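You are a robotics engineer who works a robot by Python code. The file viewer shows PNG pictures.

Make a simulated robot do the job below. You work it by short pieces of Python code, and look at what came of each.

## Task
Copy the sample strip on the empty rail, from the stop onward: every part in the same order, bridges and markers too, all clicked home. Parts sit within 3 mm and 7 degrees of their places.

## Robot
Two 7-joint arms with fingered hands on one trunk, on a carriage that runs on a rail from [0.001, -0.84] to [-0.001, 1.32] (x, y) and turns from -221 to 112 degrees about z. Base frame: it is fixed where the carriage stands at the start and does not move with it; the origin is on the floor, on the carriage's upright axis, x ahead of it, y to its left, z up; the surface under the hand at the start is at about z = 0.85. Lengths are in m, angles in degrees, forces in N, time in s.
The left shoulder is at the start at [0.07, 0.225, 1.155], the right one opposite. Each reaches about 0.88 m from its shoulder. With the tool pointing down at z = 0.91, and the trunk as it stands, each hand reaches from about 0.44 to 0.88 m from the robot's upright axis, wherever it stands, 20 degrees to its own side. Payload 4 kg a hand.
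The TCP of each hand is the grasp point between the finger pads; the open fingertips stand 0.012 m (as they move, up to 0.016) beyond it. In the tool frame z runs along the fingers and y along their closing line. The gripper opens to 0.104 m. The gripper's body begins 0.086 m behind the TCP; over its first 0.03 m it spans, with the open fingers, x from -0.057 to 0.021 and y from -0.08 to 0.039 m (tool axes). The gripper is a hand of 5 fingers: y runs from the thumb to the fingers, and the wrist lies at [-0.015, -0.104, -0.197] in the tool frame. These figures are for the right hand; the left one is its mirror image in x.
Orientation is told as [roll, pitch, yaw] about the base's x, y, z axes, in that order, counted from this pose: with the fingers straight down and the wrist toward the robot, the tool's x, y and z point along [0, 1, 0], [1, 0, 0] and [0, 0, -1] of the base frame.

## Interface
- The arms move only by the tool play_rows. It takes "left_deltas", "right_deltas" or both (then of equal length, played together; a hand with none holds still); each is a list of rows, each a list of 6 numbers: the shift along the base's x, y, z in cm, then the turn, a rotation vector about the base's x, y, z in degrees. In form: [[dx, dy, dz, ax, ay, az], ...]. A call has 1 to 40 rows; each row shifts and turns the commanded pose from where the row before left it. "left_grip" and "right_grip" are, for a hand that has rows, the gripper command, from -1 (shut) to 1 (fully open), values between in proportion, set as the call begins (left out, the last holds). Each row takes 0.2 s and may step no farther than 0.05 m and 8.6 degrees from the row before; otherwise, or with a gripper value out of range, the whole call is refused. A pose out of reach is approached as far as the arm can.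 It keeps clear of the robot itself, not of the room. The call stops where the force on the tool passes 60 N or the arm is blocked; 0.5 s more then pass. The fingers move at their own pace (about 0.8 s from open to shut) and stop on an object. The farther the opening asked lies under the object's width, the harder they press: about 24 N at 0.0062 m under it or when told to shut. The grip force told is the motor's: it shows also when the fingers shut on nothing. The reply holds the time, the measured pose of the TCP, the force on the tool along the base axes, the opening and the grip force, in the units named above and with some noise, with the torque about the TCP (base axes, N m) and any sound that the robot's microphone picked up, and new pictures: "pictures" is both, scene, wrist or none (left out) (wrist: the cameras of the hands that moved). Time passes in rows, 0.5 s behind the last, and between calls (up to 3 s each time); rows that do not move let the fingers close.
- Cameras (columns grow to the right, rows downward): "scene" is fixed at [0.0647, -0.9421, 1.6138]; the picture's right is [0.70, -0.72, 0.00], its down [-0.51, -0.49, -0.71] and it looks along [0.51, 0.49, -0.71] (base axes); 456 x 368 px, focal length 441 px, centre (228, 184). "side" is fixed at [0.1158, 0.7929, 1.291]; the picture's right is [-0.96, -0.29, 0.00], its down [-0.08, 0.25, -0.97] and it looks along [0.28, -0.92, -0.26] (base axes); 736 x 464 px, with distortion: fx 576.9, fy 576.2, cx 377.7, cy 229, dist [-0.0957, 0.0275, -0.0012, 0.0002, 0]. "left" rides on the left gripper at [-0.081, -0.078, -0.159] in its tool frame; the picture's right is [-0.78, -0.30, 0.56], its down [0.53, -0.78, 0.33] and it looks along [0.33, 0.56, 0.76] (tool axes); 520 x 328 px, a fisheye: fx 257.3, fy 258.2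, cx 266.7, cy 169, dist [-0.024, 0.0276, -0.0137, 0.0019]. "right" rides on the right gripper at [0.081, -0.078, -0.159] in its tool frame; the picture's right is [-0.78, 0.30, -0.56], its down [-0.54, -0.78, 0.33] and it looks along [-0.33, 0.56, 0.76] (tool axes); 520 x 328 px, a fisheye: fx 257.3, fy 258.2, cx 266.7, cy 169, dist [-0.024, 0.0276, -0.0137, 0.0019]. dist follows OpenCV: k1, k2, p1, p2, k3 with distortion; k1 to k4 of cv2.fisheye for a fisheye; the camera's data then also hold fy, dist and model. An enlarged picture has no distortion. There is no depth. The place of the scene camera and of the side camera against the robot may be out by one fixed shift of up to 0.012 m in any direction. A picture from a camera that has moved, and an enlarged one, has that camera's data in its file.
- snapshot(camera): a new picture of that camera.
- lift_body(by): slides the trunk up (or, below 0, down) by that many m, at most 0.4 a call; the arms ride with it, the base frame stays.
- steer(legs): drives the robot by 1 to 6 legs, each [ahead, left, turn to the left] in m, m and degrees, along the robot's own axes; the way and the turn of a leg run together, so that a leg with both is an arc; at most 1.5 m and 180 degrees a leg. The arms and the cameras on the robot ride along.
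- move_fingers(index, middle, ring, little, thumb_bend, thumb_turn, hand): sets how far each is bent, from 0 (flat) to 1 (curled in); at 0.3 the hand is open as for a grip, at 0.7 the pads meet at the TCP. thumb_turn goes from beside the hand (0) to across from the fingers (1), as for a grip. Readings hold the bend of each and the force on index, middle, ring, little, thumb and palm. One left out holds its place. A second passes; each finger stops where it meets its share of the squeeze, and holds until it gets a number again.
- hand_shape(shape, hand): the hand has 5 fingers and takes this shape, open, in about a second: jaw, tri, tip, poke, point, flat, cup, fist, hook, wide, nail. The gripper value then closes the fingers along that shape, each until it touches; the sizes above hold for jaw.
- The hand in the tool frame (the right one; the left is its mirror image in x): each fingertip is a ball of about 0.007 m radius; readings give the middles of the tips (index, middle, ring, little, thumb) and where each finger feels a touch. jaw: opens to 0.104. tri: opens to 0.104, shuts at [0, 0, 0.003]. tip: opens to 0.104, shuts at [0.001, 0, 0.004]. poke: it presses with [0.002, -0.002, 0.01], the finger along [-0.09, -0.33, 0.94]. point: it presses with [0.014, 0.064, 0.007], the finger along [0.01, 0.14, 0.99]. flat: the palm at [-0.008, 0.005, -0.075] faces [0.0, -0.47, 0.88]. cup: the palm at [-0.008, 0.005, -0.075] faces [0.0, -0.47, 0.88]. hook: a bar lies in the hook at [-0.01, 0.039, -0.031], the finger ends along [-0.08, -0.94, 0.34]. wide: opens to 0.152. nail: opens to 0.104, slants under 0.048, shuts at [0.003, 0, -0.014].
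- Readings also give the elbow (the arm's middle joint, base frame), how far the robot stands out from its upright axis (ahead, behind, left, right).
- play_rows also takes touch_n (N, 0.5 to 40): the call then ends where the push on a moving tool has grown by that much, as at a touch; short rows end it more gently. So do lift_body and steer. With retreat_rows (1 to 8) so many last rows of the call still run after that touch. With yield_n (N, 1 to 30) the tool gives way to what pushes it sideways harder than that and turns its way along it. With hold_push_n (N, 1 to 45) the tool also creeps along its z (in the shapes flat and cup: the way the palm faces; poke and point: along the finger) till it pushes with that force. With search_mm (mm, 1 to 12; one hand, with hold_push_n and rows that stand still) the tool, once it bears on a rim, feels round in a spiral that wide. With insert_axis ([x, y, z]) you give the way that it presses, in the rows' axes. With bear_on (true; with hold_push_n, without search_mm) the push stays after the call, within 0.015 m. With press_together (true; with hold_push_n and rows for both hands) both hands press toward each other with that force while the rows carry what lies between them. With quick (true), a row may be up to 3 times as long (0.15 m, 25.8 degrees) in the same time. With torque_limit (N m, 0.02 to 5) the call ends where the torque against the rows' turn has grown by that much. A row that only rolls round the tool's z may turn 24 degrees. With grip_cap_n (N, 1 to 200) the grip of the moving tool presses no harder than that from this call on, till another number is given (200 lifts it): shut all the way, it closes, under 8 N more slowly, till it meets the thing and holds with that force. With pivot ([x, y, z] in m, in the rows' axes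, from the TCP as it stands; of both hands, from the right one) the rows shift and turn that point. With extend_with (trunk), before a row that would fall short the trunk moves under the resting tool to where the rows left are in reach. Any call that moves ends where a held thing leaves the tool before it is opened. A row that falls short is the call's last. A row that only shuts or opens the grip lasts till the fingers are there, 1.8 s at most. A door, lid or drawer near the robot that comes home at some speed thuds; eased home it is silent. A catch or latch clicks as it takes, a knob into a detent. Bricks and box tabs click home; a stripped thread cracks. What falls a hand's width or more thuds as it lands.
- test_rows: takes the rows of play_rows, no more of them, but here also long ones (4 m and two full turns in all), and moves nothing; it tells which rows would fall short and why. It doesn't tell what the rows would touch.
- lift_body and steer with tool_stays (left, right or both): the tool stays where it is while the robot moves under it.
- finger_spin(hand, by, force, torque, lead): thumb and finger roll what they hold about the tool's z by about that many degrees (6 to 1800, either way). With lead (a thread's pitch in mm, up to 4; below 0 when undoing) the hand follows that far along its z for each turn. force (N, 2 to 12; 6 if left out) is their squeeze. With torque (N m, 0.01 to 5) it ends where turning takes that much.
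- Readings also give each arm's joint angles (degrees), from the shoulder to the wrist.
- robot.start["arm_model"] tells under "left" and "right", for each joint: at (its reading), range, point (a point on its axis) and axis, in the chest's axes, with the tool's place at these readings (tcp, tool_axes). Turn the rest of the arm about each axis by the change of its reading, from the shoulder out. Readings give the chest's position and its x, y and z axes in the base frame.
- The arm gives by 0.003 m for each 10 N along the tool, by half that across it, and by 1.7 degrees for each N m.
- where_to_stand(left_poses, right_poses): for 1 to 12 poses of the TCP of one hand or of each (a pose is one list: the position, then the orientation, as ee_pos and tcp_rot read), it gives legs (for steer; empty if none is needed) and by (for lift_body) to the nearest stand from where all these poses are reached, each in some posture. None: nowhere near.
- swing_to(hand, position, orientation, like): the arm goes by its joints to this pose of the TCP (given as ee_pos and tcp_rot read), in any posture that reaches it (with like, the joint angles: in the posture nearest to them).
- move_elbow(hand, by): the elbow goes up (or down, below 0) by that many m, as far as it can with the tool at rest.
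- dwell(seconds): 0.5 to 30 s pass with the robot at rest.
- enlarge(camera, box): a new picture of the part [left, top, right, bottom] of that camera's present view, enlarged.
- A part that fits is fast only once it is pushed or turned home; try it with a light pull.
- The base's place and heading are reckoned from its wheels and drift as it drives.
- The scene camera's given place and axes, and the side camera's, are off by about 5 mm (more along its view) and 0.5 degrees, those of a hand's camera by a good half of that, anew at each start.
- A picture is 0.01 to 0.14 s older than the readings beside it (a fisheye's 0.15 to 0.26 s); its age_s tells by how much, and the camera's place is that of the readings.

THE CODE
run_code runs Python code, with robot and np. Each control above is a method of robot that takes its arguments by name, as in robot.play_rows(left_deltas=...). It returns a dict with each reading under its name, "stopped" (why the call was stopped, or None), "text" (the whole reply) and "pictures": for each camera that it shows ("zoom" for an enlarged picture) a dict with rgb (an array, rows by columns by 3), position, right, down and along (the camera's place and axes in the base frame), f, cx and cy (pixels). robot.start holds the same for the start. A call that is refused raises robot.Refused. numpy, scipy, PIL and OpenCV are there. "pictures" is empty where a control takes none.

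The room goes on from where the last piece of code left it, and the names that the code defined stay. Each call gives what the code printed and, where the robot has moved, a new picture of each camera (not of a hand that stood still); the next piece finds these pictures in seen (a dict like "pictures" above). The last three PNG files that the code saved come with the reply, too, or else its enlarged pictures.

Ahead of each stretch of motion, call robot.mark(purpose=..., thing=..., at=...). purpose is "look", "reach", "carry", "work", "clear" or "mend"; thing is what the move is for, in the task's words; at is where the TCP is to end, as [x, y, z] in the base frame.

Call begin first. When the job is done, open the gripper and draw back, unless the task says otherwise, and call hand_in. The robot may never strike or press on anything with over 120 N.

Request:
begin()

```text
The code runs in /workdir/runs/start0.
time: 0.0
left_ee_pos: [0.5138, -0.0826, 1.1589]
left_tcp_rot: [0.0, 0.0, 0.0]
left_ft_force: [-0.8, -0.2, 0.3]
left_torque: [0.01, 0.01, -0.01]
left_opening: 0.1037
left_gripper_force: 0.1
left_shape: jaw
left_bend: [0.3, 0.3, 0.3, 0.3, 0.3, 0.97]
left_finger forces: [0.1, 0.0, 0.0, 0.0, 0.0, 0.0]
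left_fingertips: [[-0.006, 0.0582, 0.0027], [0.0111, 0.0591, 0.0036], [0.0282, 0.0593, -0.0006], [0.0432, 0.0571, -0.0192], [-0.0003, -0.0594, 0.0022]]
left_joint angles: [101.3, 3.4, -67.6, 91.0, 63.1, -109.2, 77.9]
left_elbow: [0.402, 0.2253, 1.2291]
right_ee_pos: [0.4175, -0.4652, 1.1956]
right_tcp_rot: [0.0, 0.1, -0.1]
right_ft_force: [-0.6, -0.1, 0.3]
right_torque: [0.02, -0.01, -0.05]
right_opening: 0.1039
right_gripper_force: 0.0
right_shape: jaw
right_bend: [0.3, 0.3, 0.3, 0.3, 0.3, 0.97]
right_finger forces: [0.0, 0.1, 0.1, 0.1, 0.1, 0.0]
right_fingertips: [[0.0063, 0.058, 0.003], [-0.0112, 0.0589, 0.0034], [-0.0283, 0.0585, -0.0005], [-0.043, 0.0561, -0.0187], [0.0, -0.0588, 0.0016]]
right_joint angles: [13.4, 94.2, 28.1, 107.0, 95.0, -93.1, 18.9]
right_elbow: [0.079, -0.564, 1.1901]
trunk travel left (down, up): [-0.65, 0.29]
robot x, y, heading: [0.0014, -0.0029, -0.2]
stands out: [0.59, 0.228, 1.54, 1.06]
chest position: [-0.0003, 0.001, 1.1552]
chest axes: [[1.0, 0.0, 0.0], [0.0, 1.0, 0.0], [0.0, 0.0, 1.0]]
at 0 s; pictures: scene, right, left, side
```

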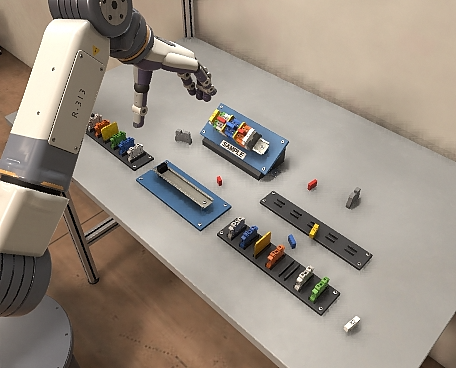

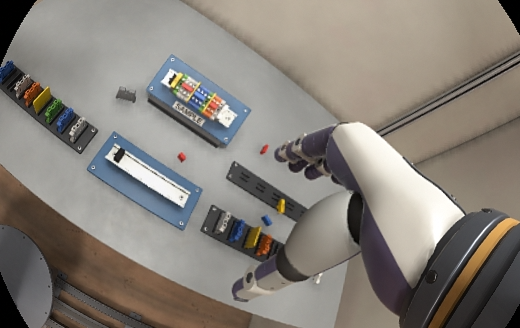

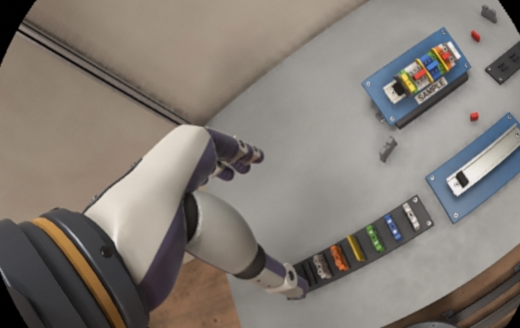

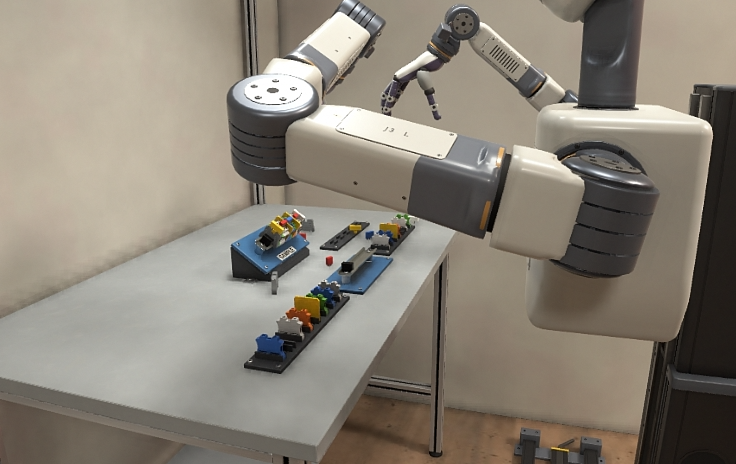

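```python
from PIL import Image
import cv2, json
def save(p,name):
    Image.fromarray(p['rgb'] if isinstance(p,dict) else p).save(name)
S=robot.start
print({k:(type(v)) for k,v in S.items()})
for k,p in S['pictures'].items():
    print(k,{a:b for a,b in p.items() if a!='rgb'})
z1=robot.enlarge(camera='scene',box=[195,95,295,185]); 
z2=robot.enlarge(camera='right',box=[140,45,260,150]); 
z3=robot.enlarge(camera='left',box=[355,20,480,135]); 
for z in (z1,z2,z3):
    p=z['pictures']['zoom']; print(p['rgb'].shape,{a:b for a,b in p.items() if a!='rgb'})
```

```text
{'stopped': <class 'NoneType'>, 'text': <class 'str'>, 'time': <class 'float'>, 'left_ee_pos': <class 'list'>, 'left_tcp_rot': <class 'list'>, 'left_ft_force': <class 'list'>, 'left_torque': <class 'list'>, 'left_opening': <class 'float'>, 'left_gripper_force': <class 'float'>, 'left_shape': <class 'str'>, 'left_bend': <class 'list'>, 'left_finger forces': <class 'list'>, 'left_fingertips': <class 'list'>, 'left_joint angles': <class 'list'>, 'left_elbow': <class 'list'>, 'right_ee_pos': <class 'list'>, 'right_tcp_rot': <class 'list'>, 'right_ft_force': <class 'list'>, 'right_torque': <class 'list'>, 'right_opening': <class 'float'>, 'right_gripper_force': <class 'float'>, 'right_shape': <class 'str'>, 'right_bend': <class 'list'>, 'right_finger forces': <class 'list'>, 'right_fingertips': <class 'list'>, 'right_joint angles': <class 'list'>, 'right_elbow': <class 'list'>, 'trunk travel left (down, up)': <class 'list'>, 'robot x, y, heading': <class 'list'>, 'stands out': <class 'list'>, 'chest position': <class 'list'>, 'chest axes': <class 'list'>, 'pictures': <class 'dict'>, 'arm_model': <class 'dict'>}
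scene {'position': array([ 0.0647, -0.9421,  1.6138]), 'right': array([ 0.6957, -0.7183,  0.    ]), 'down': array([-0.5088, -0.4928, -0.7059]), 'along': array([ 0.5071,  0.4911, -0.7083]), 'f': 440.9, 'cx': 228.0, 'cy': 184.0, 'age_s': 0.097}
right {'position': array([ 0.3413, -0.3828,  1.3555]), 'right': array([ 0.2966, -0.7762,  0.5563]), 'down': array([-0.777 , -0.5348, -0.3319]), 'along': array([ 0.5552, -0.3339, -0.7617]), 'f': 257.3, 'cx': 266.7, 'cy': 169.0, 'fy': 258.2, 'dist': array([-0.024 ,  0.0276, -0.0137,  0.0019]), 'model': 'fisheye', 'age_s': 0.2}
left {'position': array([ 0.4363, -0.1635,  1.3166]), 'right': array([-0.2955, -0.7758, -0.5575]), 'down': array([-0.7775,  0.5345, -0.3316]), 'along': array([ 0.5552,  0.3355, -0.761 ]), 'f': 257.3, 'cx': 266.7, 'cy': 169.0, 'fy': 258.2, 'dist': array([-0.024 ,  0.0276, -0.0137,  0.0019]), 'model': 'fisheye', 'age_s': 0.224}
side {'position': array([0.1158, 0.7929, 1.291 ]), 'right': array([-0.956 , -0.2935,  0.    ]), 'down': array([-0.0769,  0.2505, -0.9651]), 'along': array([ 0.2832, -0.9226, -0.262 ]), 'f': 576.9, 'cx': 377.7, 'cy': 229.0, 'fy': 576.2, 'dist': array([-0.0957,  0.0275, -0.0012,  0.0002,  0.    ]), 'model': 'radial', 'age_s': 0.103}
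(368, 456, 3) {'position': array([ 0.0647, -0.9421,  1.6138]), 'right': array([ 0.6957, -0.7183,  0.    ]), 'down': array([-0.5088, -0.4928, -0.7059]), 'along': array([ 0.5071,  0.4911, -0.7083]), 'f': 1802.6, 'cx': 158.5, 'cy': 363.9, 'age_s': 0.097}
(520, 520, 3) {'position': array([ 0.3413, -0.3828,  1.3555]), 'right': array([ 0.2966, -0.7762,  0.5563]), 'down': array([-0.777 , -0.5348, -0.3319]), 'along': array([ 0.5552, -0.3339, -0.7617]), 'f': 915.8, 'cx': 543.6, 'cy': 558.6, 'age_s': 0.2}
(520, 520, 3) {'position': array([ 0.4363, -0.1635,  1.3166]), 'right': array([-0.2955, -0.7758, -0.5575]), 'down': array([-0.7775,  0.5345, -0.3316]), 'along': array([ 0.5552,  0.3355, -0.761 ]), 'f': 535.4, 'cx': -193.2, 'cy': 544.9, 'age_s': 0.224}
at 0 s; pictures: 002_zoom.png, 003_zoom.png, 004_zoom.png
```

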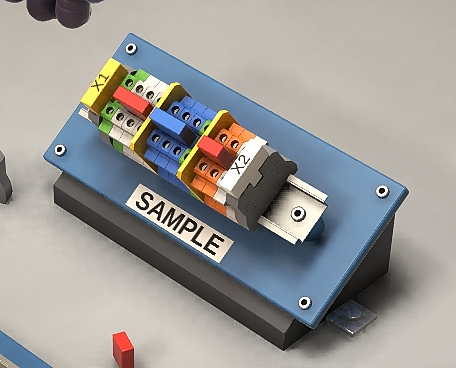

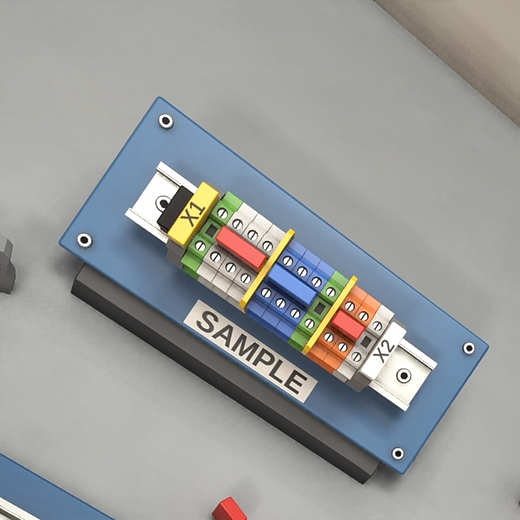

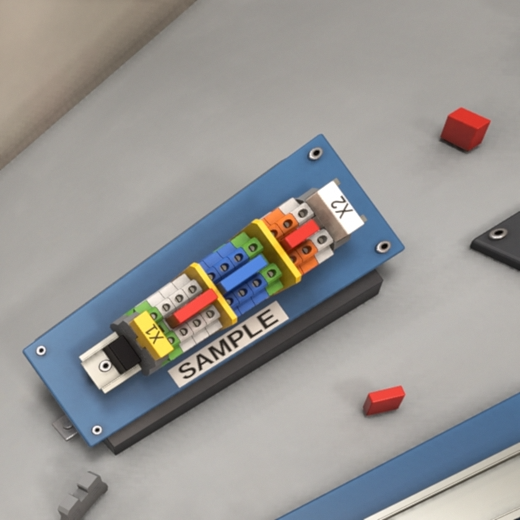

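```python
def Z(cam,box):
    return robot.enlarge(camera=cam,box=[int(b) for b in box])['pictures']['zoom']
zs_r=Z('right',[162,65,238,130]); 
zs_l=Z('left',[385,40,460,105]);
zs_s=Z('scene',[207,104,273,158]);
```

```text
at 0 s; pictures: 005_zoom.png, 006_zoom.png, 007_zoom.png
```

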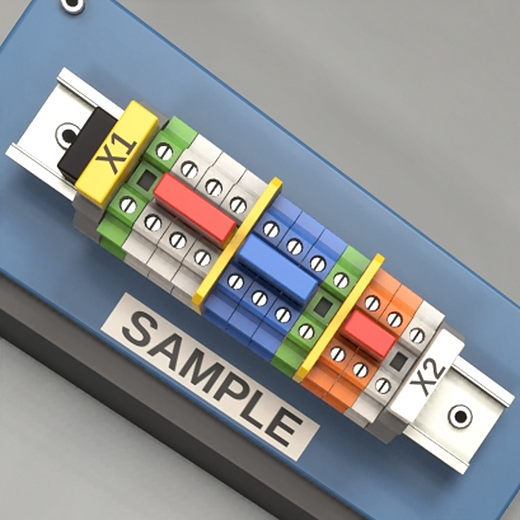

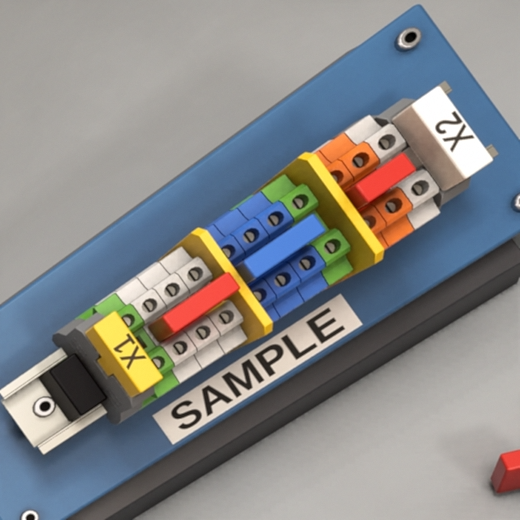

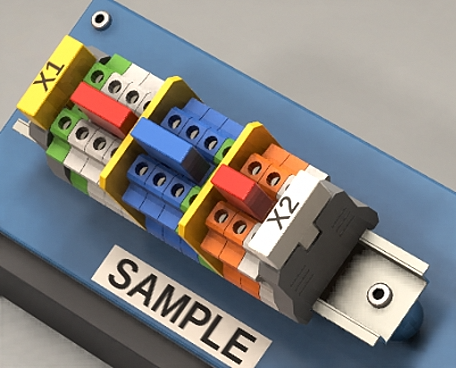

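```python
za=Z('scene',[130,150,240,240]); 
zb=Z('scene',[210,210,345,320]);
zc=Z('scene',[75,105,195,175]);
```

```text
at 0 s; pictures: 008_zoom.png, 009_zoom.png, 010_zoom.png
```

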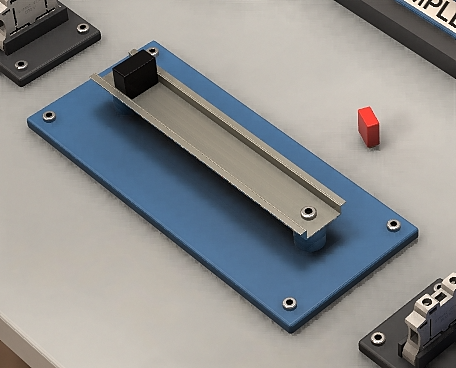

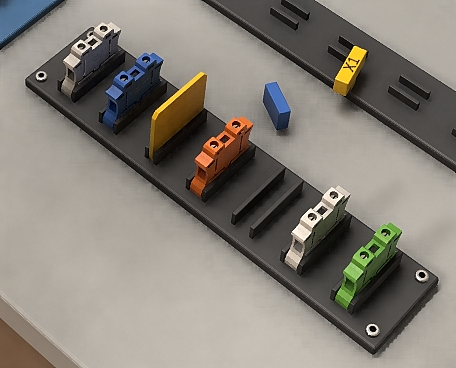

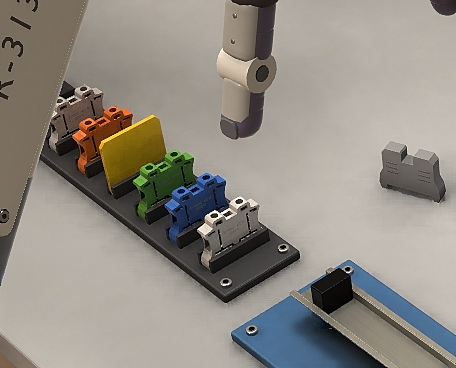

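```python
zd=Z('scene',[255,165,380,275]); 
ze=Z('left',[290,180,440,300]);
zf=Z('right',[0,55,140,160]);
```

```text
at 0 s; pictures: 011_zoom.png, 012_zoom.png, 013_zoom.png
```

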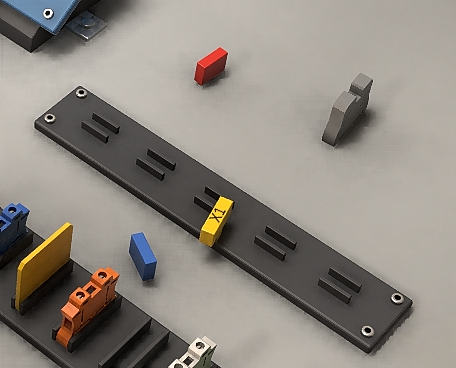

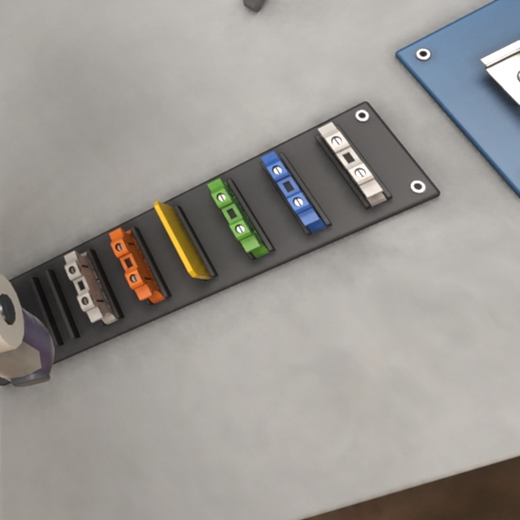

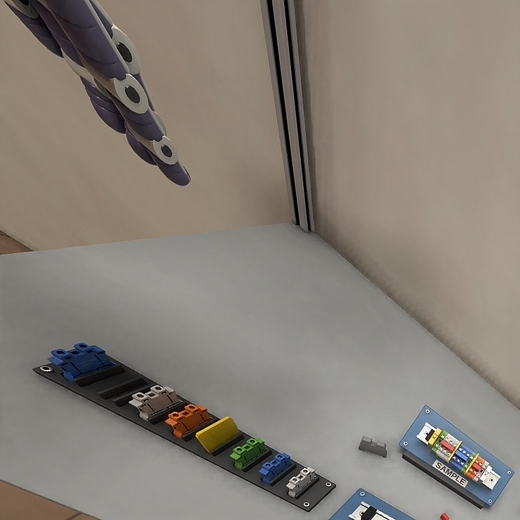

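```python
def Zc(cam,c,half,name=None):
    w=half; 
    return Z(cam,[c[0]-w,c[1]-w,c[0]+w,c[1]+w])
def mosaic(ps,name,cols=3,size=400):
    ims=[cv2.resize(p['rgb'] if isinstance(p,dict) else p,(size,int(size*(p['rgb'] if isinstance(p,dict) else p).shape[0]/(p['rgb'] if isinstance(p,dict) else p).shape[1])),interpolation=cv2.INTER_CUBIC) for p in ps]
    h=max(i.shape[0] for i in ims)
    rows=(len(ims)+cols-1)//cols
    M=np.zeros((rows*h,cols*size,3),np.uint8)
    for k,i in enumerate(ims):
        M[(k//cols)*h:(k//cols)*h+i.shape[0],(k%cols)*size:(k%cols+1)*size]=i
    save(M,name)
ps=[Zc('scene',c,18) for c in [(183,137),(219,181),(312,185),(353,198),(314,231),(292,241),(352,324),(236,228),(263,243)]]
mosaic(ps,'m1.png',3,456)
print(ps[0]['rgb'].shape,ps[0]['f'])
```

```text
(368, 456, 3) 4506.5
at 0 s; pictures: m1.png
```

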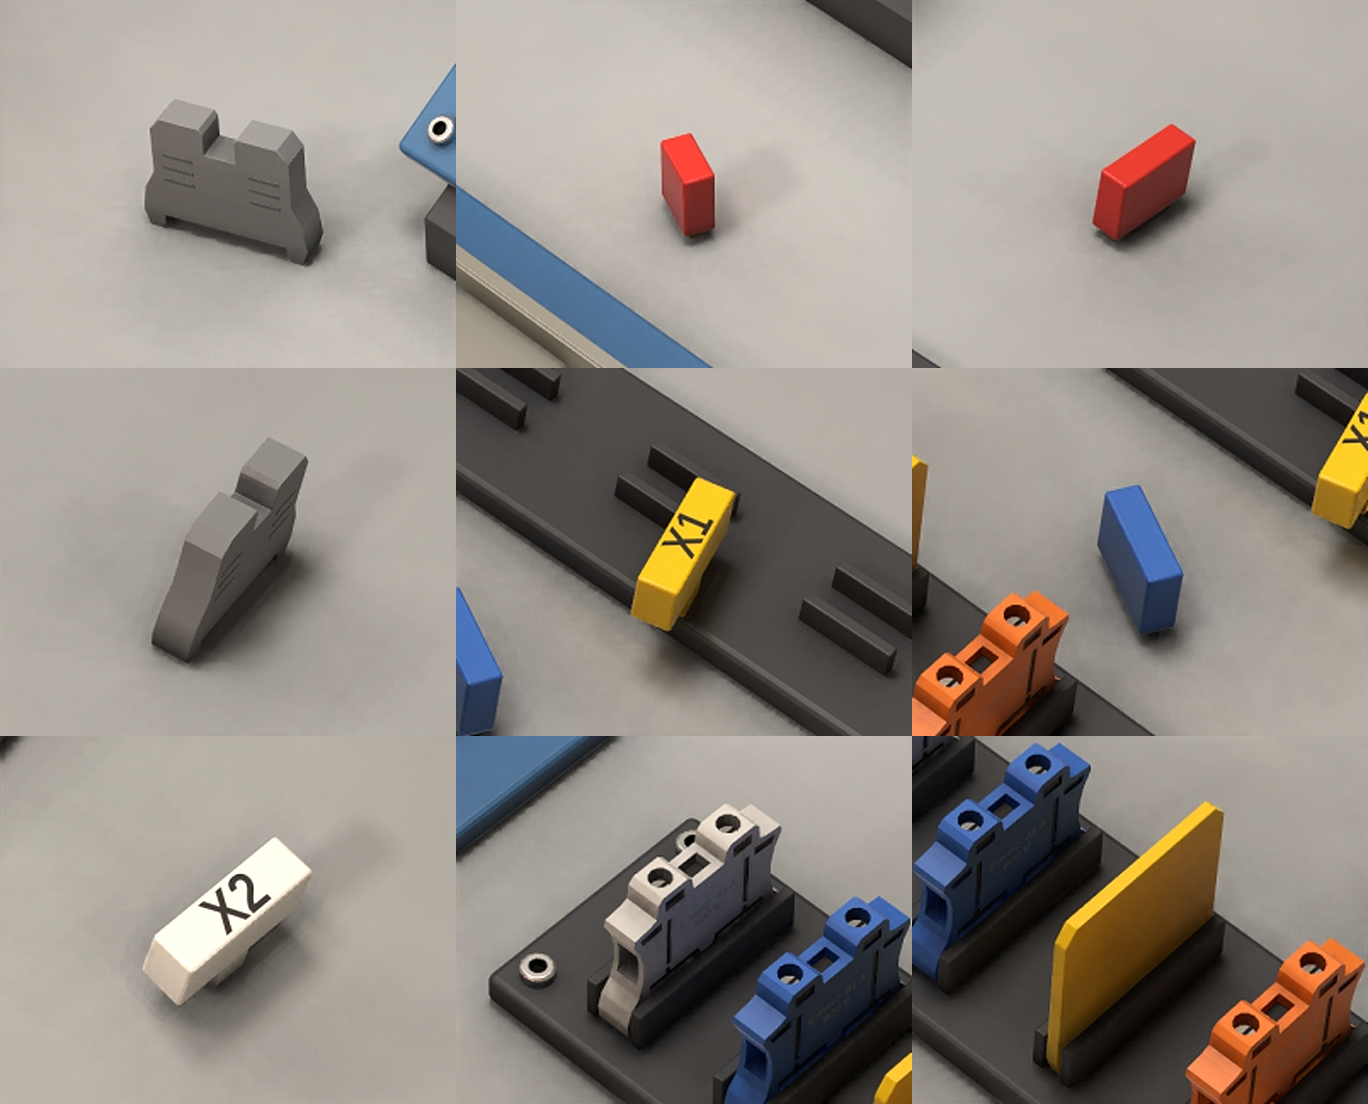

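```python
s1=Z('side',[235,270,365,380]); s2=Z('side',[315,205,425,300]); s3=Z('side',[225,200,325,300])
```

```text
at 0 s; pictures: 023_zoom.png, 024_zoom.png, 025_zoom.png
```

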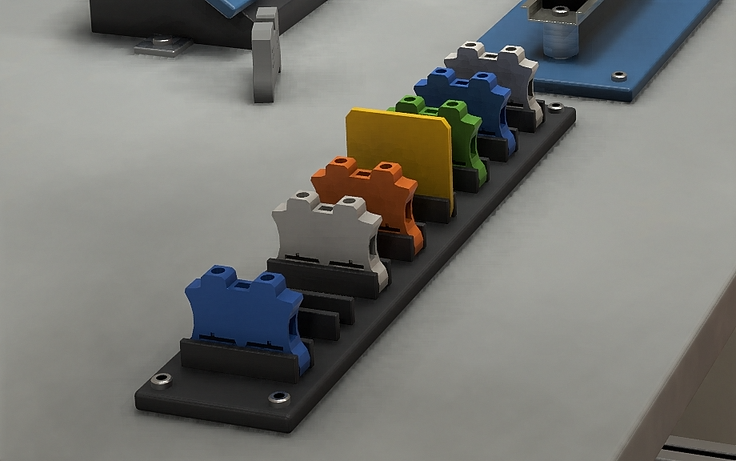

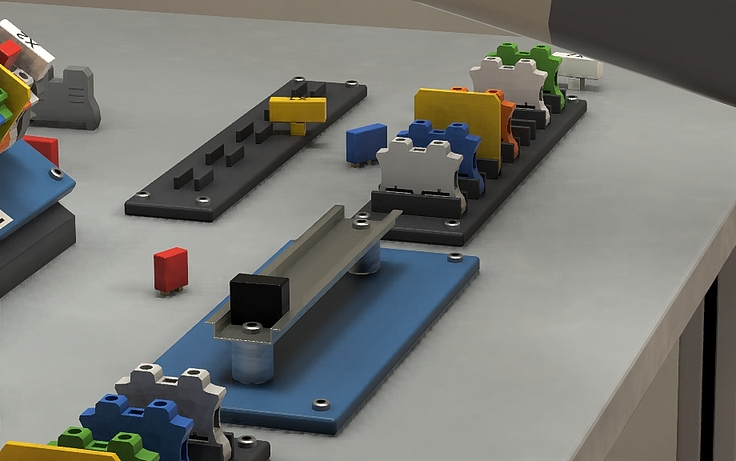

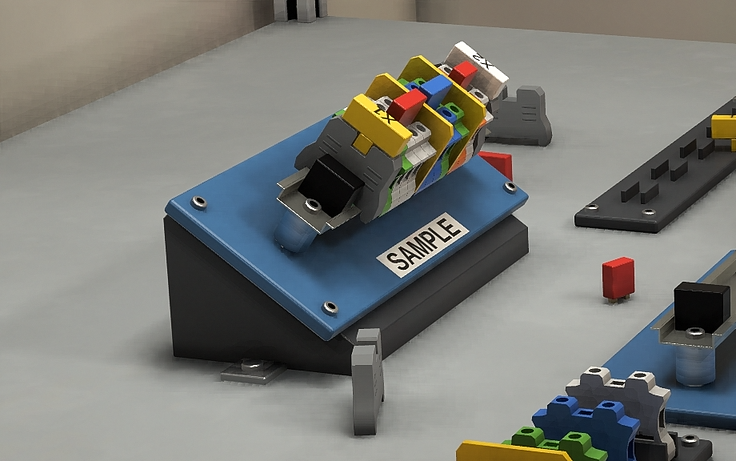

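```python
a=Z('side',[240,325,305,372]); b=Z('side',[335,245,385,295]); c=Z('side',[245,208,300,262])
```

```text
at 0 s; pictures: 026_zoom.png, 027_zoom.png, 028_zoom.png
```

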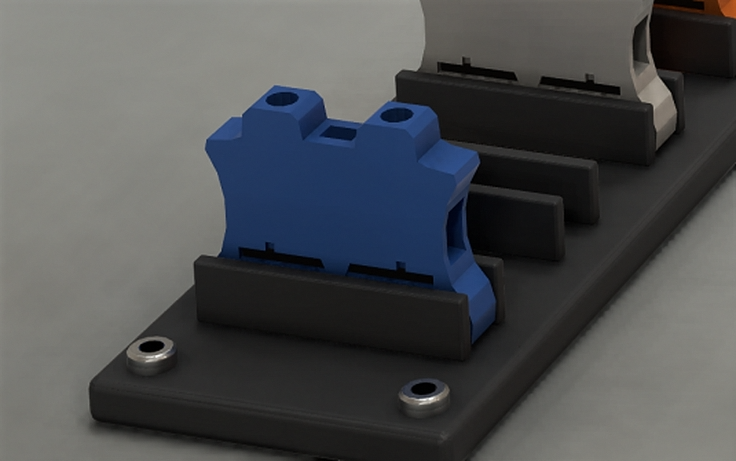

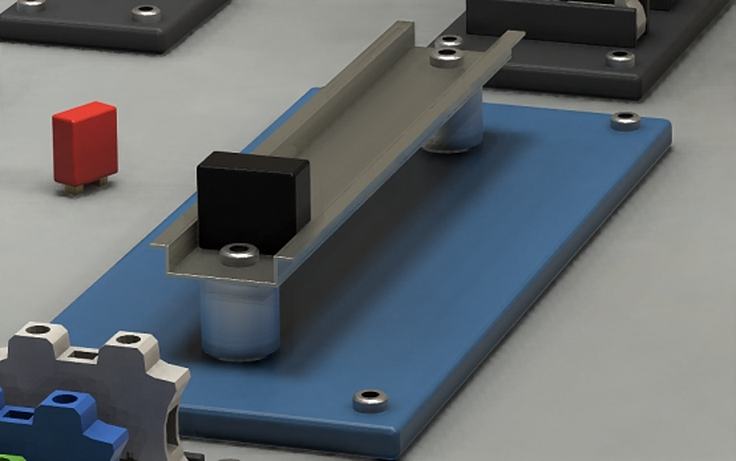

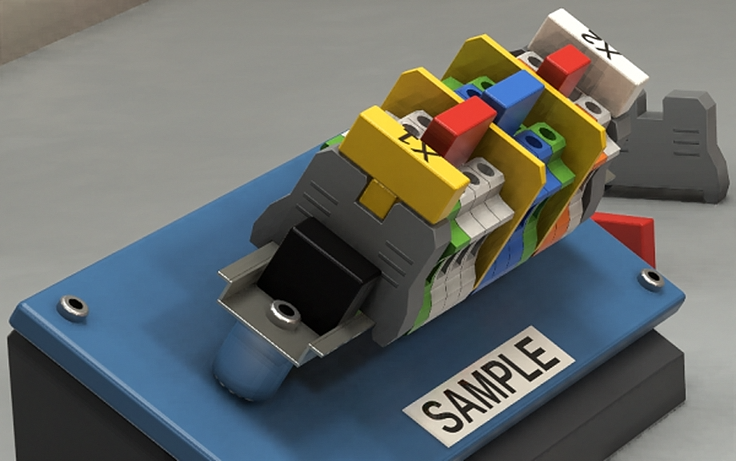

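```python
a=Z('side',[345,218,385,243]); b=Z('side',[295,213,330,243]); c=Z('side',[385,208,425,233])
```

```text
at 0 s; pictures: 029_zoom.png, 030_zoom.png, 031_zoom.png
```

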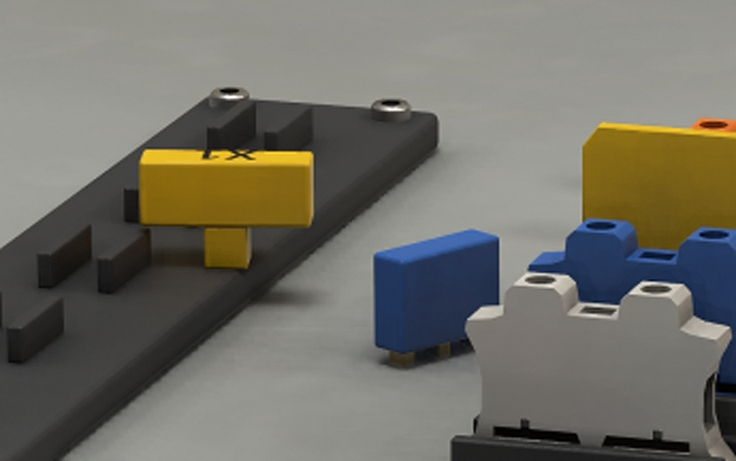

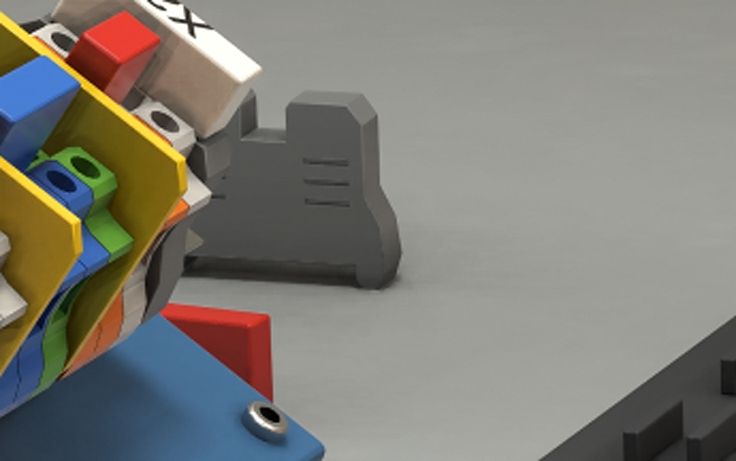

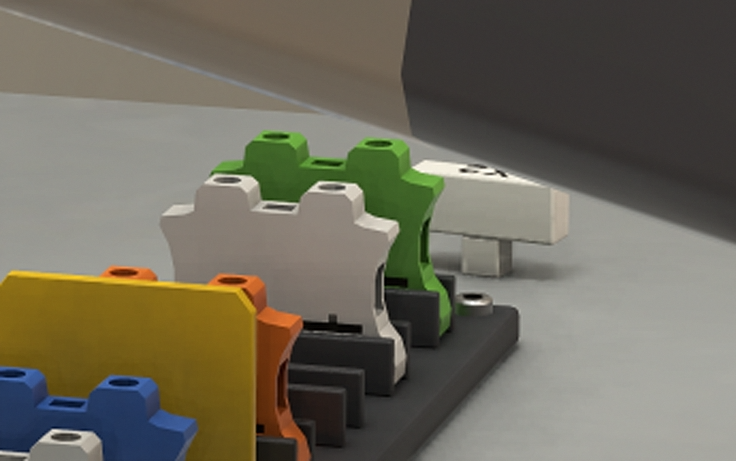

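```python
from scipy.spatial.transform import Rotation as Rot
from scipy.optimize import least_squares
np.set_printoptions(precision=4,suppress=True,linewidth=150)
def camR(p):
    R=np.array([p['right'],p['down'],p['along']],float)
    u,s,vt=np.linalg.svd(R); return u@vt
def proj(p,X):
    X=np.atleast_2d(X); c=(X-np.array(p['position']))@camR(p).T
    m=p.get('model'); fx=p['f']; fy=p.get('fy',fx)
    if m=='fisheye':
        r=np.hypot(c[:,0],c[:,1]); th=np.arctan2(r,c[:,2]); k=p['dist']
        d=th*(1+k[0]*th**2+k[1]*th**4+k[2]*th**6+k[3]*th**8); x=c[:,0]/r*d; y=c[:,1]/r*d
    else:
        x=c[:,0]/c[:,2]; y=c[:,1]/c[:,2]
        if m=='radial':
            k1,k2,p1,p2,k3=p['dist']; r2=x*x+y*y; s=1+k1*r2+k2*r2**2+k3*r2**3
            x,y=x*s+2*p1*x*y+p2*(r2+2*x*x), y*s+p1*(r2+2*y*y)+2*p2*x*y
    o=np.c_[fx*x+p['cx'],fy*y+p['cy']]
    return o if len(o)>1 else o[0]
def raycam(p,uv):
    m=p.get('model'); fx=p['f']; fy=p.get('fy',fx)
    x=(uv[0]-p['cx'])/fx; y=(uv[1]-p['cy'])/fy
    if m=='fisheye':
        d=np.hypot(x,y); k=p['dist']; th=d
        for i in range(20): th=d/(1+k[0]*th**2+k[1]*th**4+k[2]*th**6+k[3]*th**8)
        v=np.array([x/d*np.sin(th),y/d*np.sin(th),np.cos(th)])
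    elif m=='radial':
        q=cv2.undistortPoints(np.array([[[x,y]]],float),np.eye(3),np.array(p['dist'],float))[0,0]; v=np.array([q[0],q[1],1])
    else: v=np.array([x,y,1])
    return v/np.linalg.norm(v)
def ray(p,uv): return np.array(p['position'],float), camR(p).T@raycam(p,uv)
def onz(p,uv,z):
    o,d=ray(p,uv); return o+d*(z-o[2])/d[2]
def tri(obs):
    A=np.zeros((3,3)); b=np.zeros(3); rs=[ray(p,uv) for p,uv in obs]
    for o,d in rs:
        P=np.eye(3)-np.outer(d,d); A+=P; b+=P@o
    X=np.linalg.solve(A,b)
    return X,[round(1000*np.linalg.norm(np.cross(X-o,d)),2) for o,d in rs]
P0=S['pictures']
for nm,uv in dict(a=(49,116),b=(153,51),c=(393,226),d=(290,303)).items():
    print(nm,onz(za['pictures']['zoom'],uv,0.858))
print('rail screw',onz(za['pictures']['zoom'],(309,212),0.875))
s2p=s2
print(tri([(za['pictures']['zoom'] if 'pictures' in za else za,(49,116)),(s2,(321,403))]))
```

```text
Traceback (most recent call last):
  File "code9", line 43, in <module>
    print(nm,onz(za['pictures']['zoom'],uv,0.858))
                 ~~^^^^^^^^^^^^
KeyError: 'pictures'
at 0 s; pictures: none, as the robot has not moved
```

```python
for nm,uv in dict(a=(49,116),b=(153,51),c=(393,226),d=(290,303)).items():
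    print(nm,onz(za,uv,0.858))
print('rail screw',onz(za,(309,212),0.875))
print(tri([(za,(49,116)),(s2,(321,403))]))
print(tri([(za,(290,303)),(s2,(455,256))]))
print(tri([(za,(309,212)),(s2,(365,222))]))
zr1=Z('right',[80,125,210,235]); zl1=Z('left',[415,105,520,230])
```

```text
a [ 0.4718 -0.2517  0.858 ]
b [ 0.5527 -0.2522  0.858 ]
c [ 0.5517 -0.462   0.858 ]
d [ 0.4725 -0.4611  0.858 ]
rail screw [ 0.5157 -0.4319  0.875 ]
(array([ 0.4723, -0.2548,  0.8632]), [np.float64(2.92), np.float64(2.92)])
(array([ 0.4732, -0.4633,  0.8634]), [np.float64(3.12), np.float64(3.12)])
(array([ 0.5122, -0.4379,  0.8853]), [np.float64(2.32), np.float64(2.32)])
at 0 s; pictures: 032_zoom.png, 033_zoom.png
```

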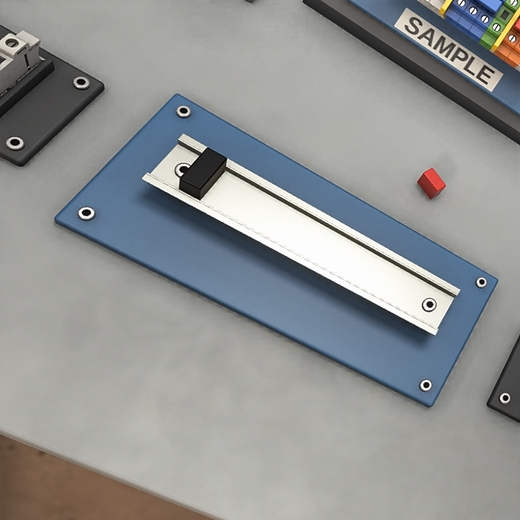

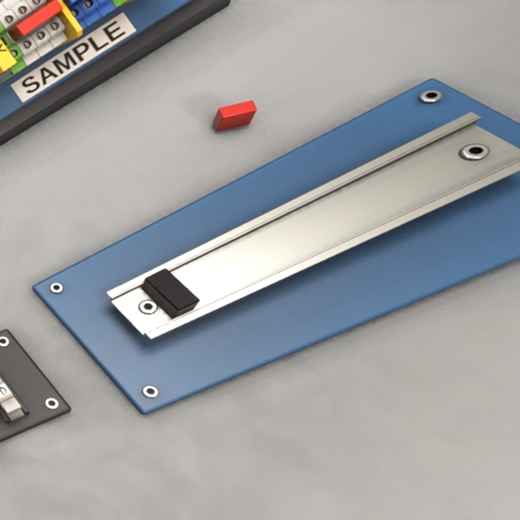

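```python
LM0={}
for nm,uv in dict(RA=(49,116),RB=(153,51),RC=(393,226),RD=(290,303)).items(): LM0[nm]=onz(za,uv,0.86)
LM0['RS2']=onz(za,(309,212),0.883)
LM0['RS1']=tri([(zr1,(183,170)),(zl1,(148,307))])[0]
for nm,uv in dict(Q1=(41,75),Q3=(422,275),Q4=(373,329)).items(): LM0[nm]=onz(zb,uv,0.86)
LM0['Q2']=LM0['Q1']+LM0['Q3']-LM0['Q4']
for nm,uv in dict(L1=(226,282),L2=(283,248)).items(): LM0[nm]=onz(zc,uv,0.86)
for nm,uv in dict(L3=(161,379),L4=(280,398)).items(): LM0[nm]=onz(s1,uv,0.86)
for nm,uv in dict(F1=(50,118),F2=(81,92),F3=(397,298),F4=(367,331)).items(): LM0[nm]=onz(zd,uv,0.86)
z1p=z1['pictures']['zoom']; z2p=z2['pictures']['zoom']; z3p=z3['pictures']['zoom']
for nm,(u1,u2,u3) in dict(S1=((59,149),(85,240),(97,430)),S2=((131,48),(166,121),(41,350)),S3=((382,191),(469,348),(316,153)),S4=((305,302),(398,453),(384,246)),S6=((298,213),(404,375),None),S5=(None,(165,203),(105,366))).items():
    ob=[(p,u) for p,u in ((z1p,u1),(z2p,u2),(z3p,u3)) if u]
    LM0[nm],e=tri(ob); print(nm,e)
for k,v in LM0.items(): print(k,v)
SZ={'scene':(456,368),'side':(736,464),'left':(520,328),'right':(520,328)}
def zoom_at(cam,X,size_m,base=None):
    p=base if base is not None else CUR[cam]
    uv=proj(p,X); W,H=SZ[cam]
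    d=np.linalg.norm(np.array(X)-p['position'])
    if (camR(p)@(np.array(X)-p['position']))[2]<0.02: return None
    h=max(size_m/d*p['f']/2,6)
    if not(0<=uv[0]<W and 0<=uv[1]<H): return None
    box=[max(0,uv[0]-h),max(0,uv[1]-h),min(W,uv[0]+h+1),min(H,uv[1]+h+1)]
    try: return Z(cam,box)
    except robot.Refused as e:
        print('refused',e); return None
CUR=dict(P0)
def find_hole(z,X,dia=0.003,tol=0.012):
    g=cv2.GaussianBlur(z['rgb'].astype(np.float32).mean(2),(0,0),1.0)
    c=camR(z)@(np.array(X)-z['position']); sc=z['f']/c[2]
    uv=proj(z,X); best=None
    for thr in (45,60,35,80):
        n,lab,st,cen=cv2.connectedComponentsWithStats((g<thr).astype(np.uint8))
        for i in range(1,n):
            x,y,w,h,a=st[i]
            if x==0 or y==0 or x+w>=g.shape[1] or y+h>=g.shape[0]: continue
            if not(0.55*dia*sc<max(w,h)<2.0*dia*sc): continue
            m=(lab==i).astype(np.uint8)
            pts=np.argwhere(m)[:,::-1]; ev=np.linalg.eigvalsh(np.cov(pts.T))
            fill=a/(4*np.pi*np.sqrt(max(ev[0]*ev[1],1e-6)))
            if fill<0.93 or ev[0]<0.04*ev[1]: continue
            k=max(3,int(0.0009*sc))|1
            ring=(cv2.dilate(m,np.ones((2*k+1,2*k+1),np.uint8))>0)&~(cv2.dilate(m,np.ones((k,k),np.uint8))>0)
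            if np.median(g[ring])<thr+15: continue
            d=np.linalg.norm(cen[i]-uv)/sc
            if d<tol and (best is None or d<best[0]): best=(d,cen[i])
        if best is not None: return best[1]
    return None
def crop(z,uv,half,out=140,mark=True):
    im=z['rgb'].copy()
    M=np.array([[out/2/half,0,out/2-uv[0]*out/2/half],[0,out/2/half,out/2-uv[1]*out/2/half]])
    im=cv2.warpAffine(im,M,(out,out),flags=cv2.INTER_CUBIC)
    if mark: cv2.drawMarker(im,(out//2,out//2),(255,0,0),cv2.MARKER_CROSS,8,1)
    return im
OBS=[]; tiles=[]
for cam in ('scene','side','left','right'):
    for nm,X in LM0.items():
        z=zoom_at(cam,X,0.045)
        if z is None: continue
        uv=find_hole(z,X)
        if uv is None: continue
        sc=z['f']/(camR(z)@(X-z['position']))[2]
        t=crop(z,uv,0.007*sc); cv2.putText(t,f'{len(OBS)} {cam[:2]} {nm}',(2,12),0,0.45,(255,255,0),1); tiles.append(t)
        OBS.append(dict(cam=cam,view=0,lm=nm,z={k:v for k,v in z.items() if k!='rgb'},uv=uv))
mosaic(tiles,'m2.png',10,140)
```

```text
S1 [np.float64(2.42), np.float64(5.82), np.float64(4.02)]
S2 [np.float64(2.15), np.float64(5.21), np.float64(3.93)]
S3 [np.float64(2.14), np.float64(6.11), np.float64(4.74)]
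S4 [np.float64(2.19), np.float64(6.06), np.float64(4.55)]
S6 [np.float64(1.62), np.float64(1.62)]
S5 [np.float64(3.69), np.float64(3.69)]
RA [ 0.4707 -0.2535  0.86  ]
RB [ 0.5514 -0.254   0.86  ]
RC [ 0.5504 -0.4632  0.86  ]
RD [ 0.4715 -0.4624  0.86  ]
RS2 [ 0.5109 -0.4374  0.883 ]
RS1 [ 0.5167 -0.2826  0.8647]
Q1 [ 0.4878 -0.513   0.86  ]
Q3 [ 0.5365 -0.7754  0.86  ]
Q4 [ 0.4884 -0.7753  0.86  ]
Q2 [ 0.5359 -0.513   0.86  ]
L1 [ 0.487  -0.2053  0.86  ]
L2 [ 0.5347 -0.2058  0.86  ]
L3 [0.5416 0.0831 0.86  ]
L4 [0.4923 0.0831 0.86  ]
F1 [ 0.6247 -0.5173  0.86  ]
F2 [ 0.659  -0.5167  0.86  ]
F3 [ 0.6593 -0.7725  0.86  ]
F4 [ 0.625  -0.7724  0.86  ]
S1 [ 0.6847 -0.2545  0.8825]
S2 [ 0.7516 -0.2542  0.9275]
S3 [ 0.7523 -0.4634  0.928 ]
S4 [ 0.6862 -0.4637  0.8824]
S6 [ 0.7    -0.4413  0.9327]
S5 [ 0.7162 -0.2817  0.9094]
at 0 s; pictures: m2.png
```

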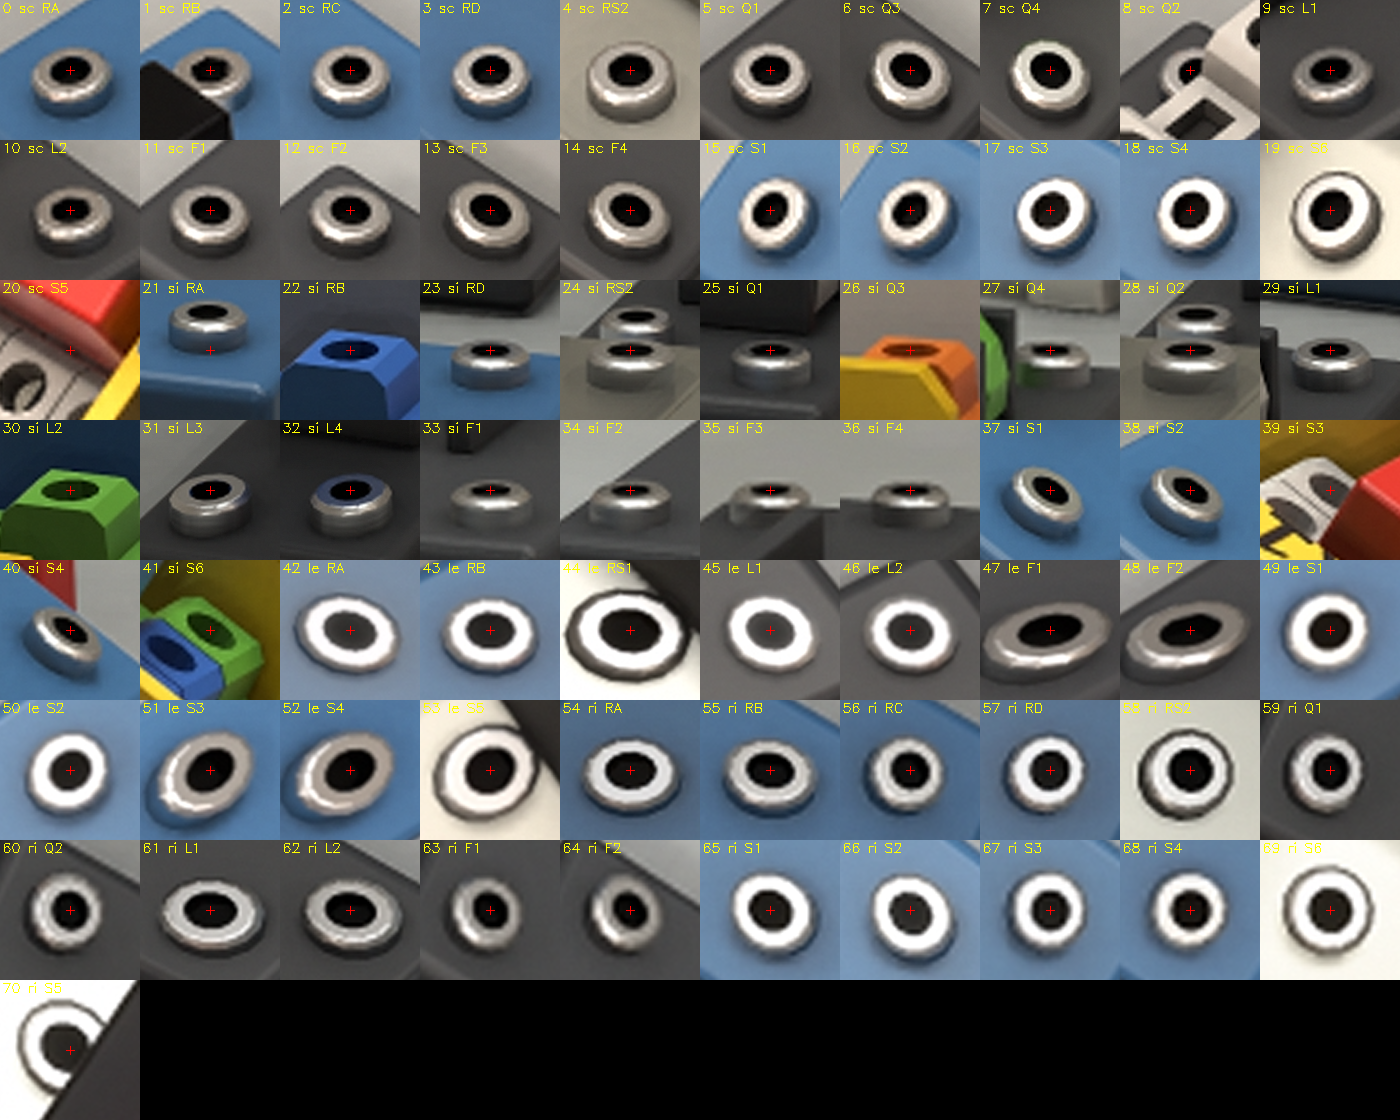

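```python
bad={8,20,21,22,26,28,30,39,41,70}
OBS=[o for i,o in enumerate(OBS) if i not in bad]
CAMS=['scene','side','left','right']
CAL={c:np.zeros(6) for c in CAMS}; VN={}; LM=dict(LM0)
def corr(z,cam,d=None,vn=None):
    d=CAL[cam] if d is None else d
    R=camR(z); pos=np.array(z['position'],float)+R.T@d[:3]
    R2=Rot.from_rotvec(d[3:]).as_matrix()@R
    if vn is not None:
        pos=pos+vn[:3]; R2=R2@Rot.from_rotvec(vn[3:]).as_matrix()
    q=dict(z); q.update(position=pos,right=R2[0],down=R2[1],along=R2[2]); return q
EXTRA=[]
def BA(verbose=True):
    global CAL,VN,LM
    names=sorted({o['lm'] for o in OBS}); views=sorted({(o['cam'],o['view']) for o in OBS if o['cam'] in('left','right')})
    x0=np.r_[np.concatenate([CAL[c] for c in CAMS]),np.concatenate([VN.get(v,np.zeros(6)) for v in views]),np.concatenate([LM[n] for n in names])]
    for o in OBS:
        if 'R' not in o: o['R']=camR(o['z']); o['v']=raycam(o['z'],o['uv']); o['p']=np.array(o['z']['position'],float)
    def un(x):
        cal={c:x[6*i:6*i+6] for i,c in enumerate(CAMS)}
        vn={v:x[24+6*i:30+6*i] for i,v in enumerate(views)}
        k=24+6*len(views); lm={n:x[k+3*i:k+3*i+3] for i,n in enumerate(names)}
        return cal,vn,lm
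    def res(x,det=False):
        cal,vn,lm=un(x); r=[]; e=[]
        Rc={c:Rot.from_rotvec(cal[c][3:]).as_matrix() for c in CAMS}
        Rv={v:Rot.from_rotvec(vn[v][3:]).as_matrix() for v in views}
        for o in OBS:
            c=o['cam']; pos=o['p']+o['R'].T@cal[c][:3]; R2=Rc[c]@o['R']; key=(c,o['view'])
            if key in vn: pos=pos+vn[key][:3]; R2=R2@Rv[key]
            w=R2@(lm[o['lm']]-pos); d=np.cross(w,o['v'])
            r.append(d/0.00012); e.append(np.linalg.norm(d)*1000)
        for c in CAMS:
            s=(0.008,0.009) if c in('scene','side') else (0.0025,0.005)
            r.append(cal[c][:3]/s[0]); r.append(cal[c][3:]/s[1])
        for v in views: r.append(vn[v][:3]/0.0005); r.append(vn[v][3:]/0.0015)
        for grp in (['RA','RB','RC','RD'],['Q1','Q2','Q3','Q4','L1','L2','L3','L4','F1','F2','F3','F4'],['RS1','RS2']):
            zz=np.array([lm[n][2] for n in grp if n in lm]); r.append((zz-zz.mean())/0.0001)
        for f in EXTRA: r.append(np.atleast_1d(f(cal,vn,lm)))
        return e if det else np.concatenate(r)
    s=least_squares(res,x0,x_scale=0.001,loss='soft_l1',f_scale=3)
    CAL,VN,lm=un(s.x); LM.update(lm)
    e=res(s.x,True)
    if verbose:
        print('rms',np.sqrt(np.mean(np.square(e))),[(o['cam'],o['view'],o['lm'],round(a,2)) for o,a in zip(OBS,e) if a>0.3])
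        for c in CAMS: print(c,CAL[c][:3]*1000,np.degrees(CAL[c][3:]))
        for v in views: print(v,VN[v][:3]*1000,np.degrees(VN[v][3:]))
    return s
s=BA()
for n in sorted(LM): print(n,LM[n],sum(o['lm']==n for o in OBS))
```

```text
rms 0.030135916613660503 []
scene [ 3.8929 10.993   3.6838] [-0.5371  0.0216  0.3008]
side [ 1.9752  5.4387 -3.344 ] [ 0.0638 -0.003  -0.1248]
left [ 0.4664 -1.6062 -3.7954] [-0.2423  0.1013  0.0277]
right [-2.5932 -1.8254  0.9363] [ 0.0779  0.2584 -0.1411]
('left', 0) [-0.0319 -0.0936  0.1139] [0.0005 0.022  0.0068]
('right', 0) [ 0.0467  0.1019 -0.0593] [-0.0223 -0.0132  0.006 ]
F1 [ 0.6283 -0.5187  0.8578] 4
F2 [ 0.6625 -0.5185  0.8578] 4
F3 [ 0.6635 -0.774   0.8578] 2
F4 [ 0.6293 -0.7741  0.8578] 2
L1 [ 0.4894 -0.2074  0.8578] 4
L2 [ 0.5377 -0.2073  0.8578] 3
L3 [0.5365 0.0905 0.8578] 1
L4 [0.4883 0.0902 0.8578] 1
Q1 [ 0.4906 -0.5162  0.8578] 3
Q2 [ 0.5389 -0.516   0.8578] 1
Q3 [ 0.5398 -0.7774  0.8578] 1
Q4 [ 0.4916 -0.7776  0.8578] 2
RA [ 0.4735 -0.2558  0.8578] 3
RB [ 0.5539 -0.2555  0.8578] 3
RC [ 0.5548 -0.4647  0.8578] 2
RD [ 0.4743 -0.465   0.8578] 3
RS1 [ 0.5138 -0.2818  0.8794] 1
RS2 [ 0.5144 -0.4387  0.8794] 3
S1 [ 0.6856 -0.255   0.8829] 4
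S2 [ 0.7515 -0.2547  0.9291] 4
S3 [ 0.7523 -0.4639  0.9291] 3
S4 [ 0.6864 -0.4641  0.8829] 4
S5 [ 0.7506 -0.2998  0.8589] 1
S6 [ 0.7069 -0.4379  0.9237] 2
at 0 s; pictures: none, as the robot has not moved
```

```python
VIEWN={'left':0,'right':0}
def CC(z,cam,view=None):
    v=VN.get((cam,VIEWN.get(cam) if view is None else view))
    return corr(z,cam,vn=v)
def zoomc(cam,X,size):
    z=zoom_at(cam,X,size,base=CC(CUR[cam],cam))
    return None if z is None else CC(z,cam)
EX,EY,EZ=np.eye(3)
def ortho(cam,C,u,v,w,h,ppm=10,grid=5,z=None,label=None,over=None):
    # u: picture right, v: picture up; w,h in mm
    C=np.array(C,float); u=np.array(u,float); v=np.array(v,float)
    if z is None:
        base=CC(CUR[cam],cam)
        cs=np.array([C+a*u*w/2000+b*v*h/2000 for a in(-1,0,1) for b in(-1,0,1)])
        q=proj(base,cs); W_,H_=SZ[cam]
        box=[max(0,np.floor(q[:,0].min())-1),max(0,np.floor(q[:,1].min())-1),min(W_,np.ceil(q[:,0].max())+2),min(H_,np.ceil(q[:,1].max())+2)]
        z=CC(Z(cam,box),cam)
    W,H=int(w*ppm),int(h*ppm)
    a,b=np.meshgrid((np.arange(W)-W/2)/ppm/1000,(H/2-np.arange(H))/ppm/1000)
    X=C+a.reshape(-1,1)*u+b.reshape(-1,1)*v
    q=proj(z,X).astype(np.float32).reshape(H,W,2)
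    im=cv2.remap(z['rgb'],q[...,0],q[...,1],cv2.INTER_CUBIC)
    if grid:
        ov=im.copy()
        for k in range(-int(w/2//grid),int(w/2//grid)+1):
            x=int(W/2+k*grid*ppm); cv2.line(ov,(x,0),(x,H),(255,0,255) if k==0 else (0,255,255),1)
        for k in range(-int(h/2//grid),int(h/2//grid)+1):
            y=int(H/2-k*grid*ppm); cv2.line(ov,(0,y),(W,y),(255,0,255) if k==0 else (0,255,255),1)
        im=cv2.addWeighted(im,0.65,ov,0.35,0)
    cv2.putText(im,label or cam,(3,13),0,0.45,(255,255,0),1)
    return im
def tile(ims,name,cols=3):
    h=max(i.shape[0] for i in ims); w=max(i.shape[1] for i in ims); rows=(len(ims)+cols-1)//cols
    M=np.zeros((rows*h,min(cols,len(ims))*w,3),np.uint8)
    for k,i in enumerate(ims): M[(k//cols)*h:(k//cols)*h+i.shape[0],(k%cols)*w:(k%cols)*w+i.shape[1]]=i
    save(M,name)
# first estimate: the left rack's nearest grey block from the left hand camera and the scene camera
zeC=CC(ze,'left'); zcC=CC(zc,'scene')
print(tri([(zeC,(336,140)),(zcC,(241,202))]),tri([(zeC,(360,172)),(zcC,(217,216))]))
ims=[ortho(c,[0.513,-0.19,0.890],-EY,EX,40,60,10) for c in('scene','left','right','side')]
tile(ims,'m3.png',4)
```

```text
(array([ 0.5245, -0.1853,  0.8919]), [np.float64(0.43), np.float64(0.43)]) (array([ 0.5041, -0.1857,  0.892 ]), [np.float64(0.77), np.float64(0.77)])
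at 0 s; pictures: m3.png
```

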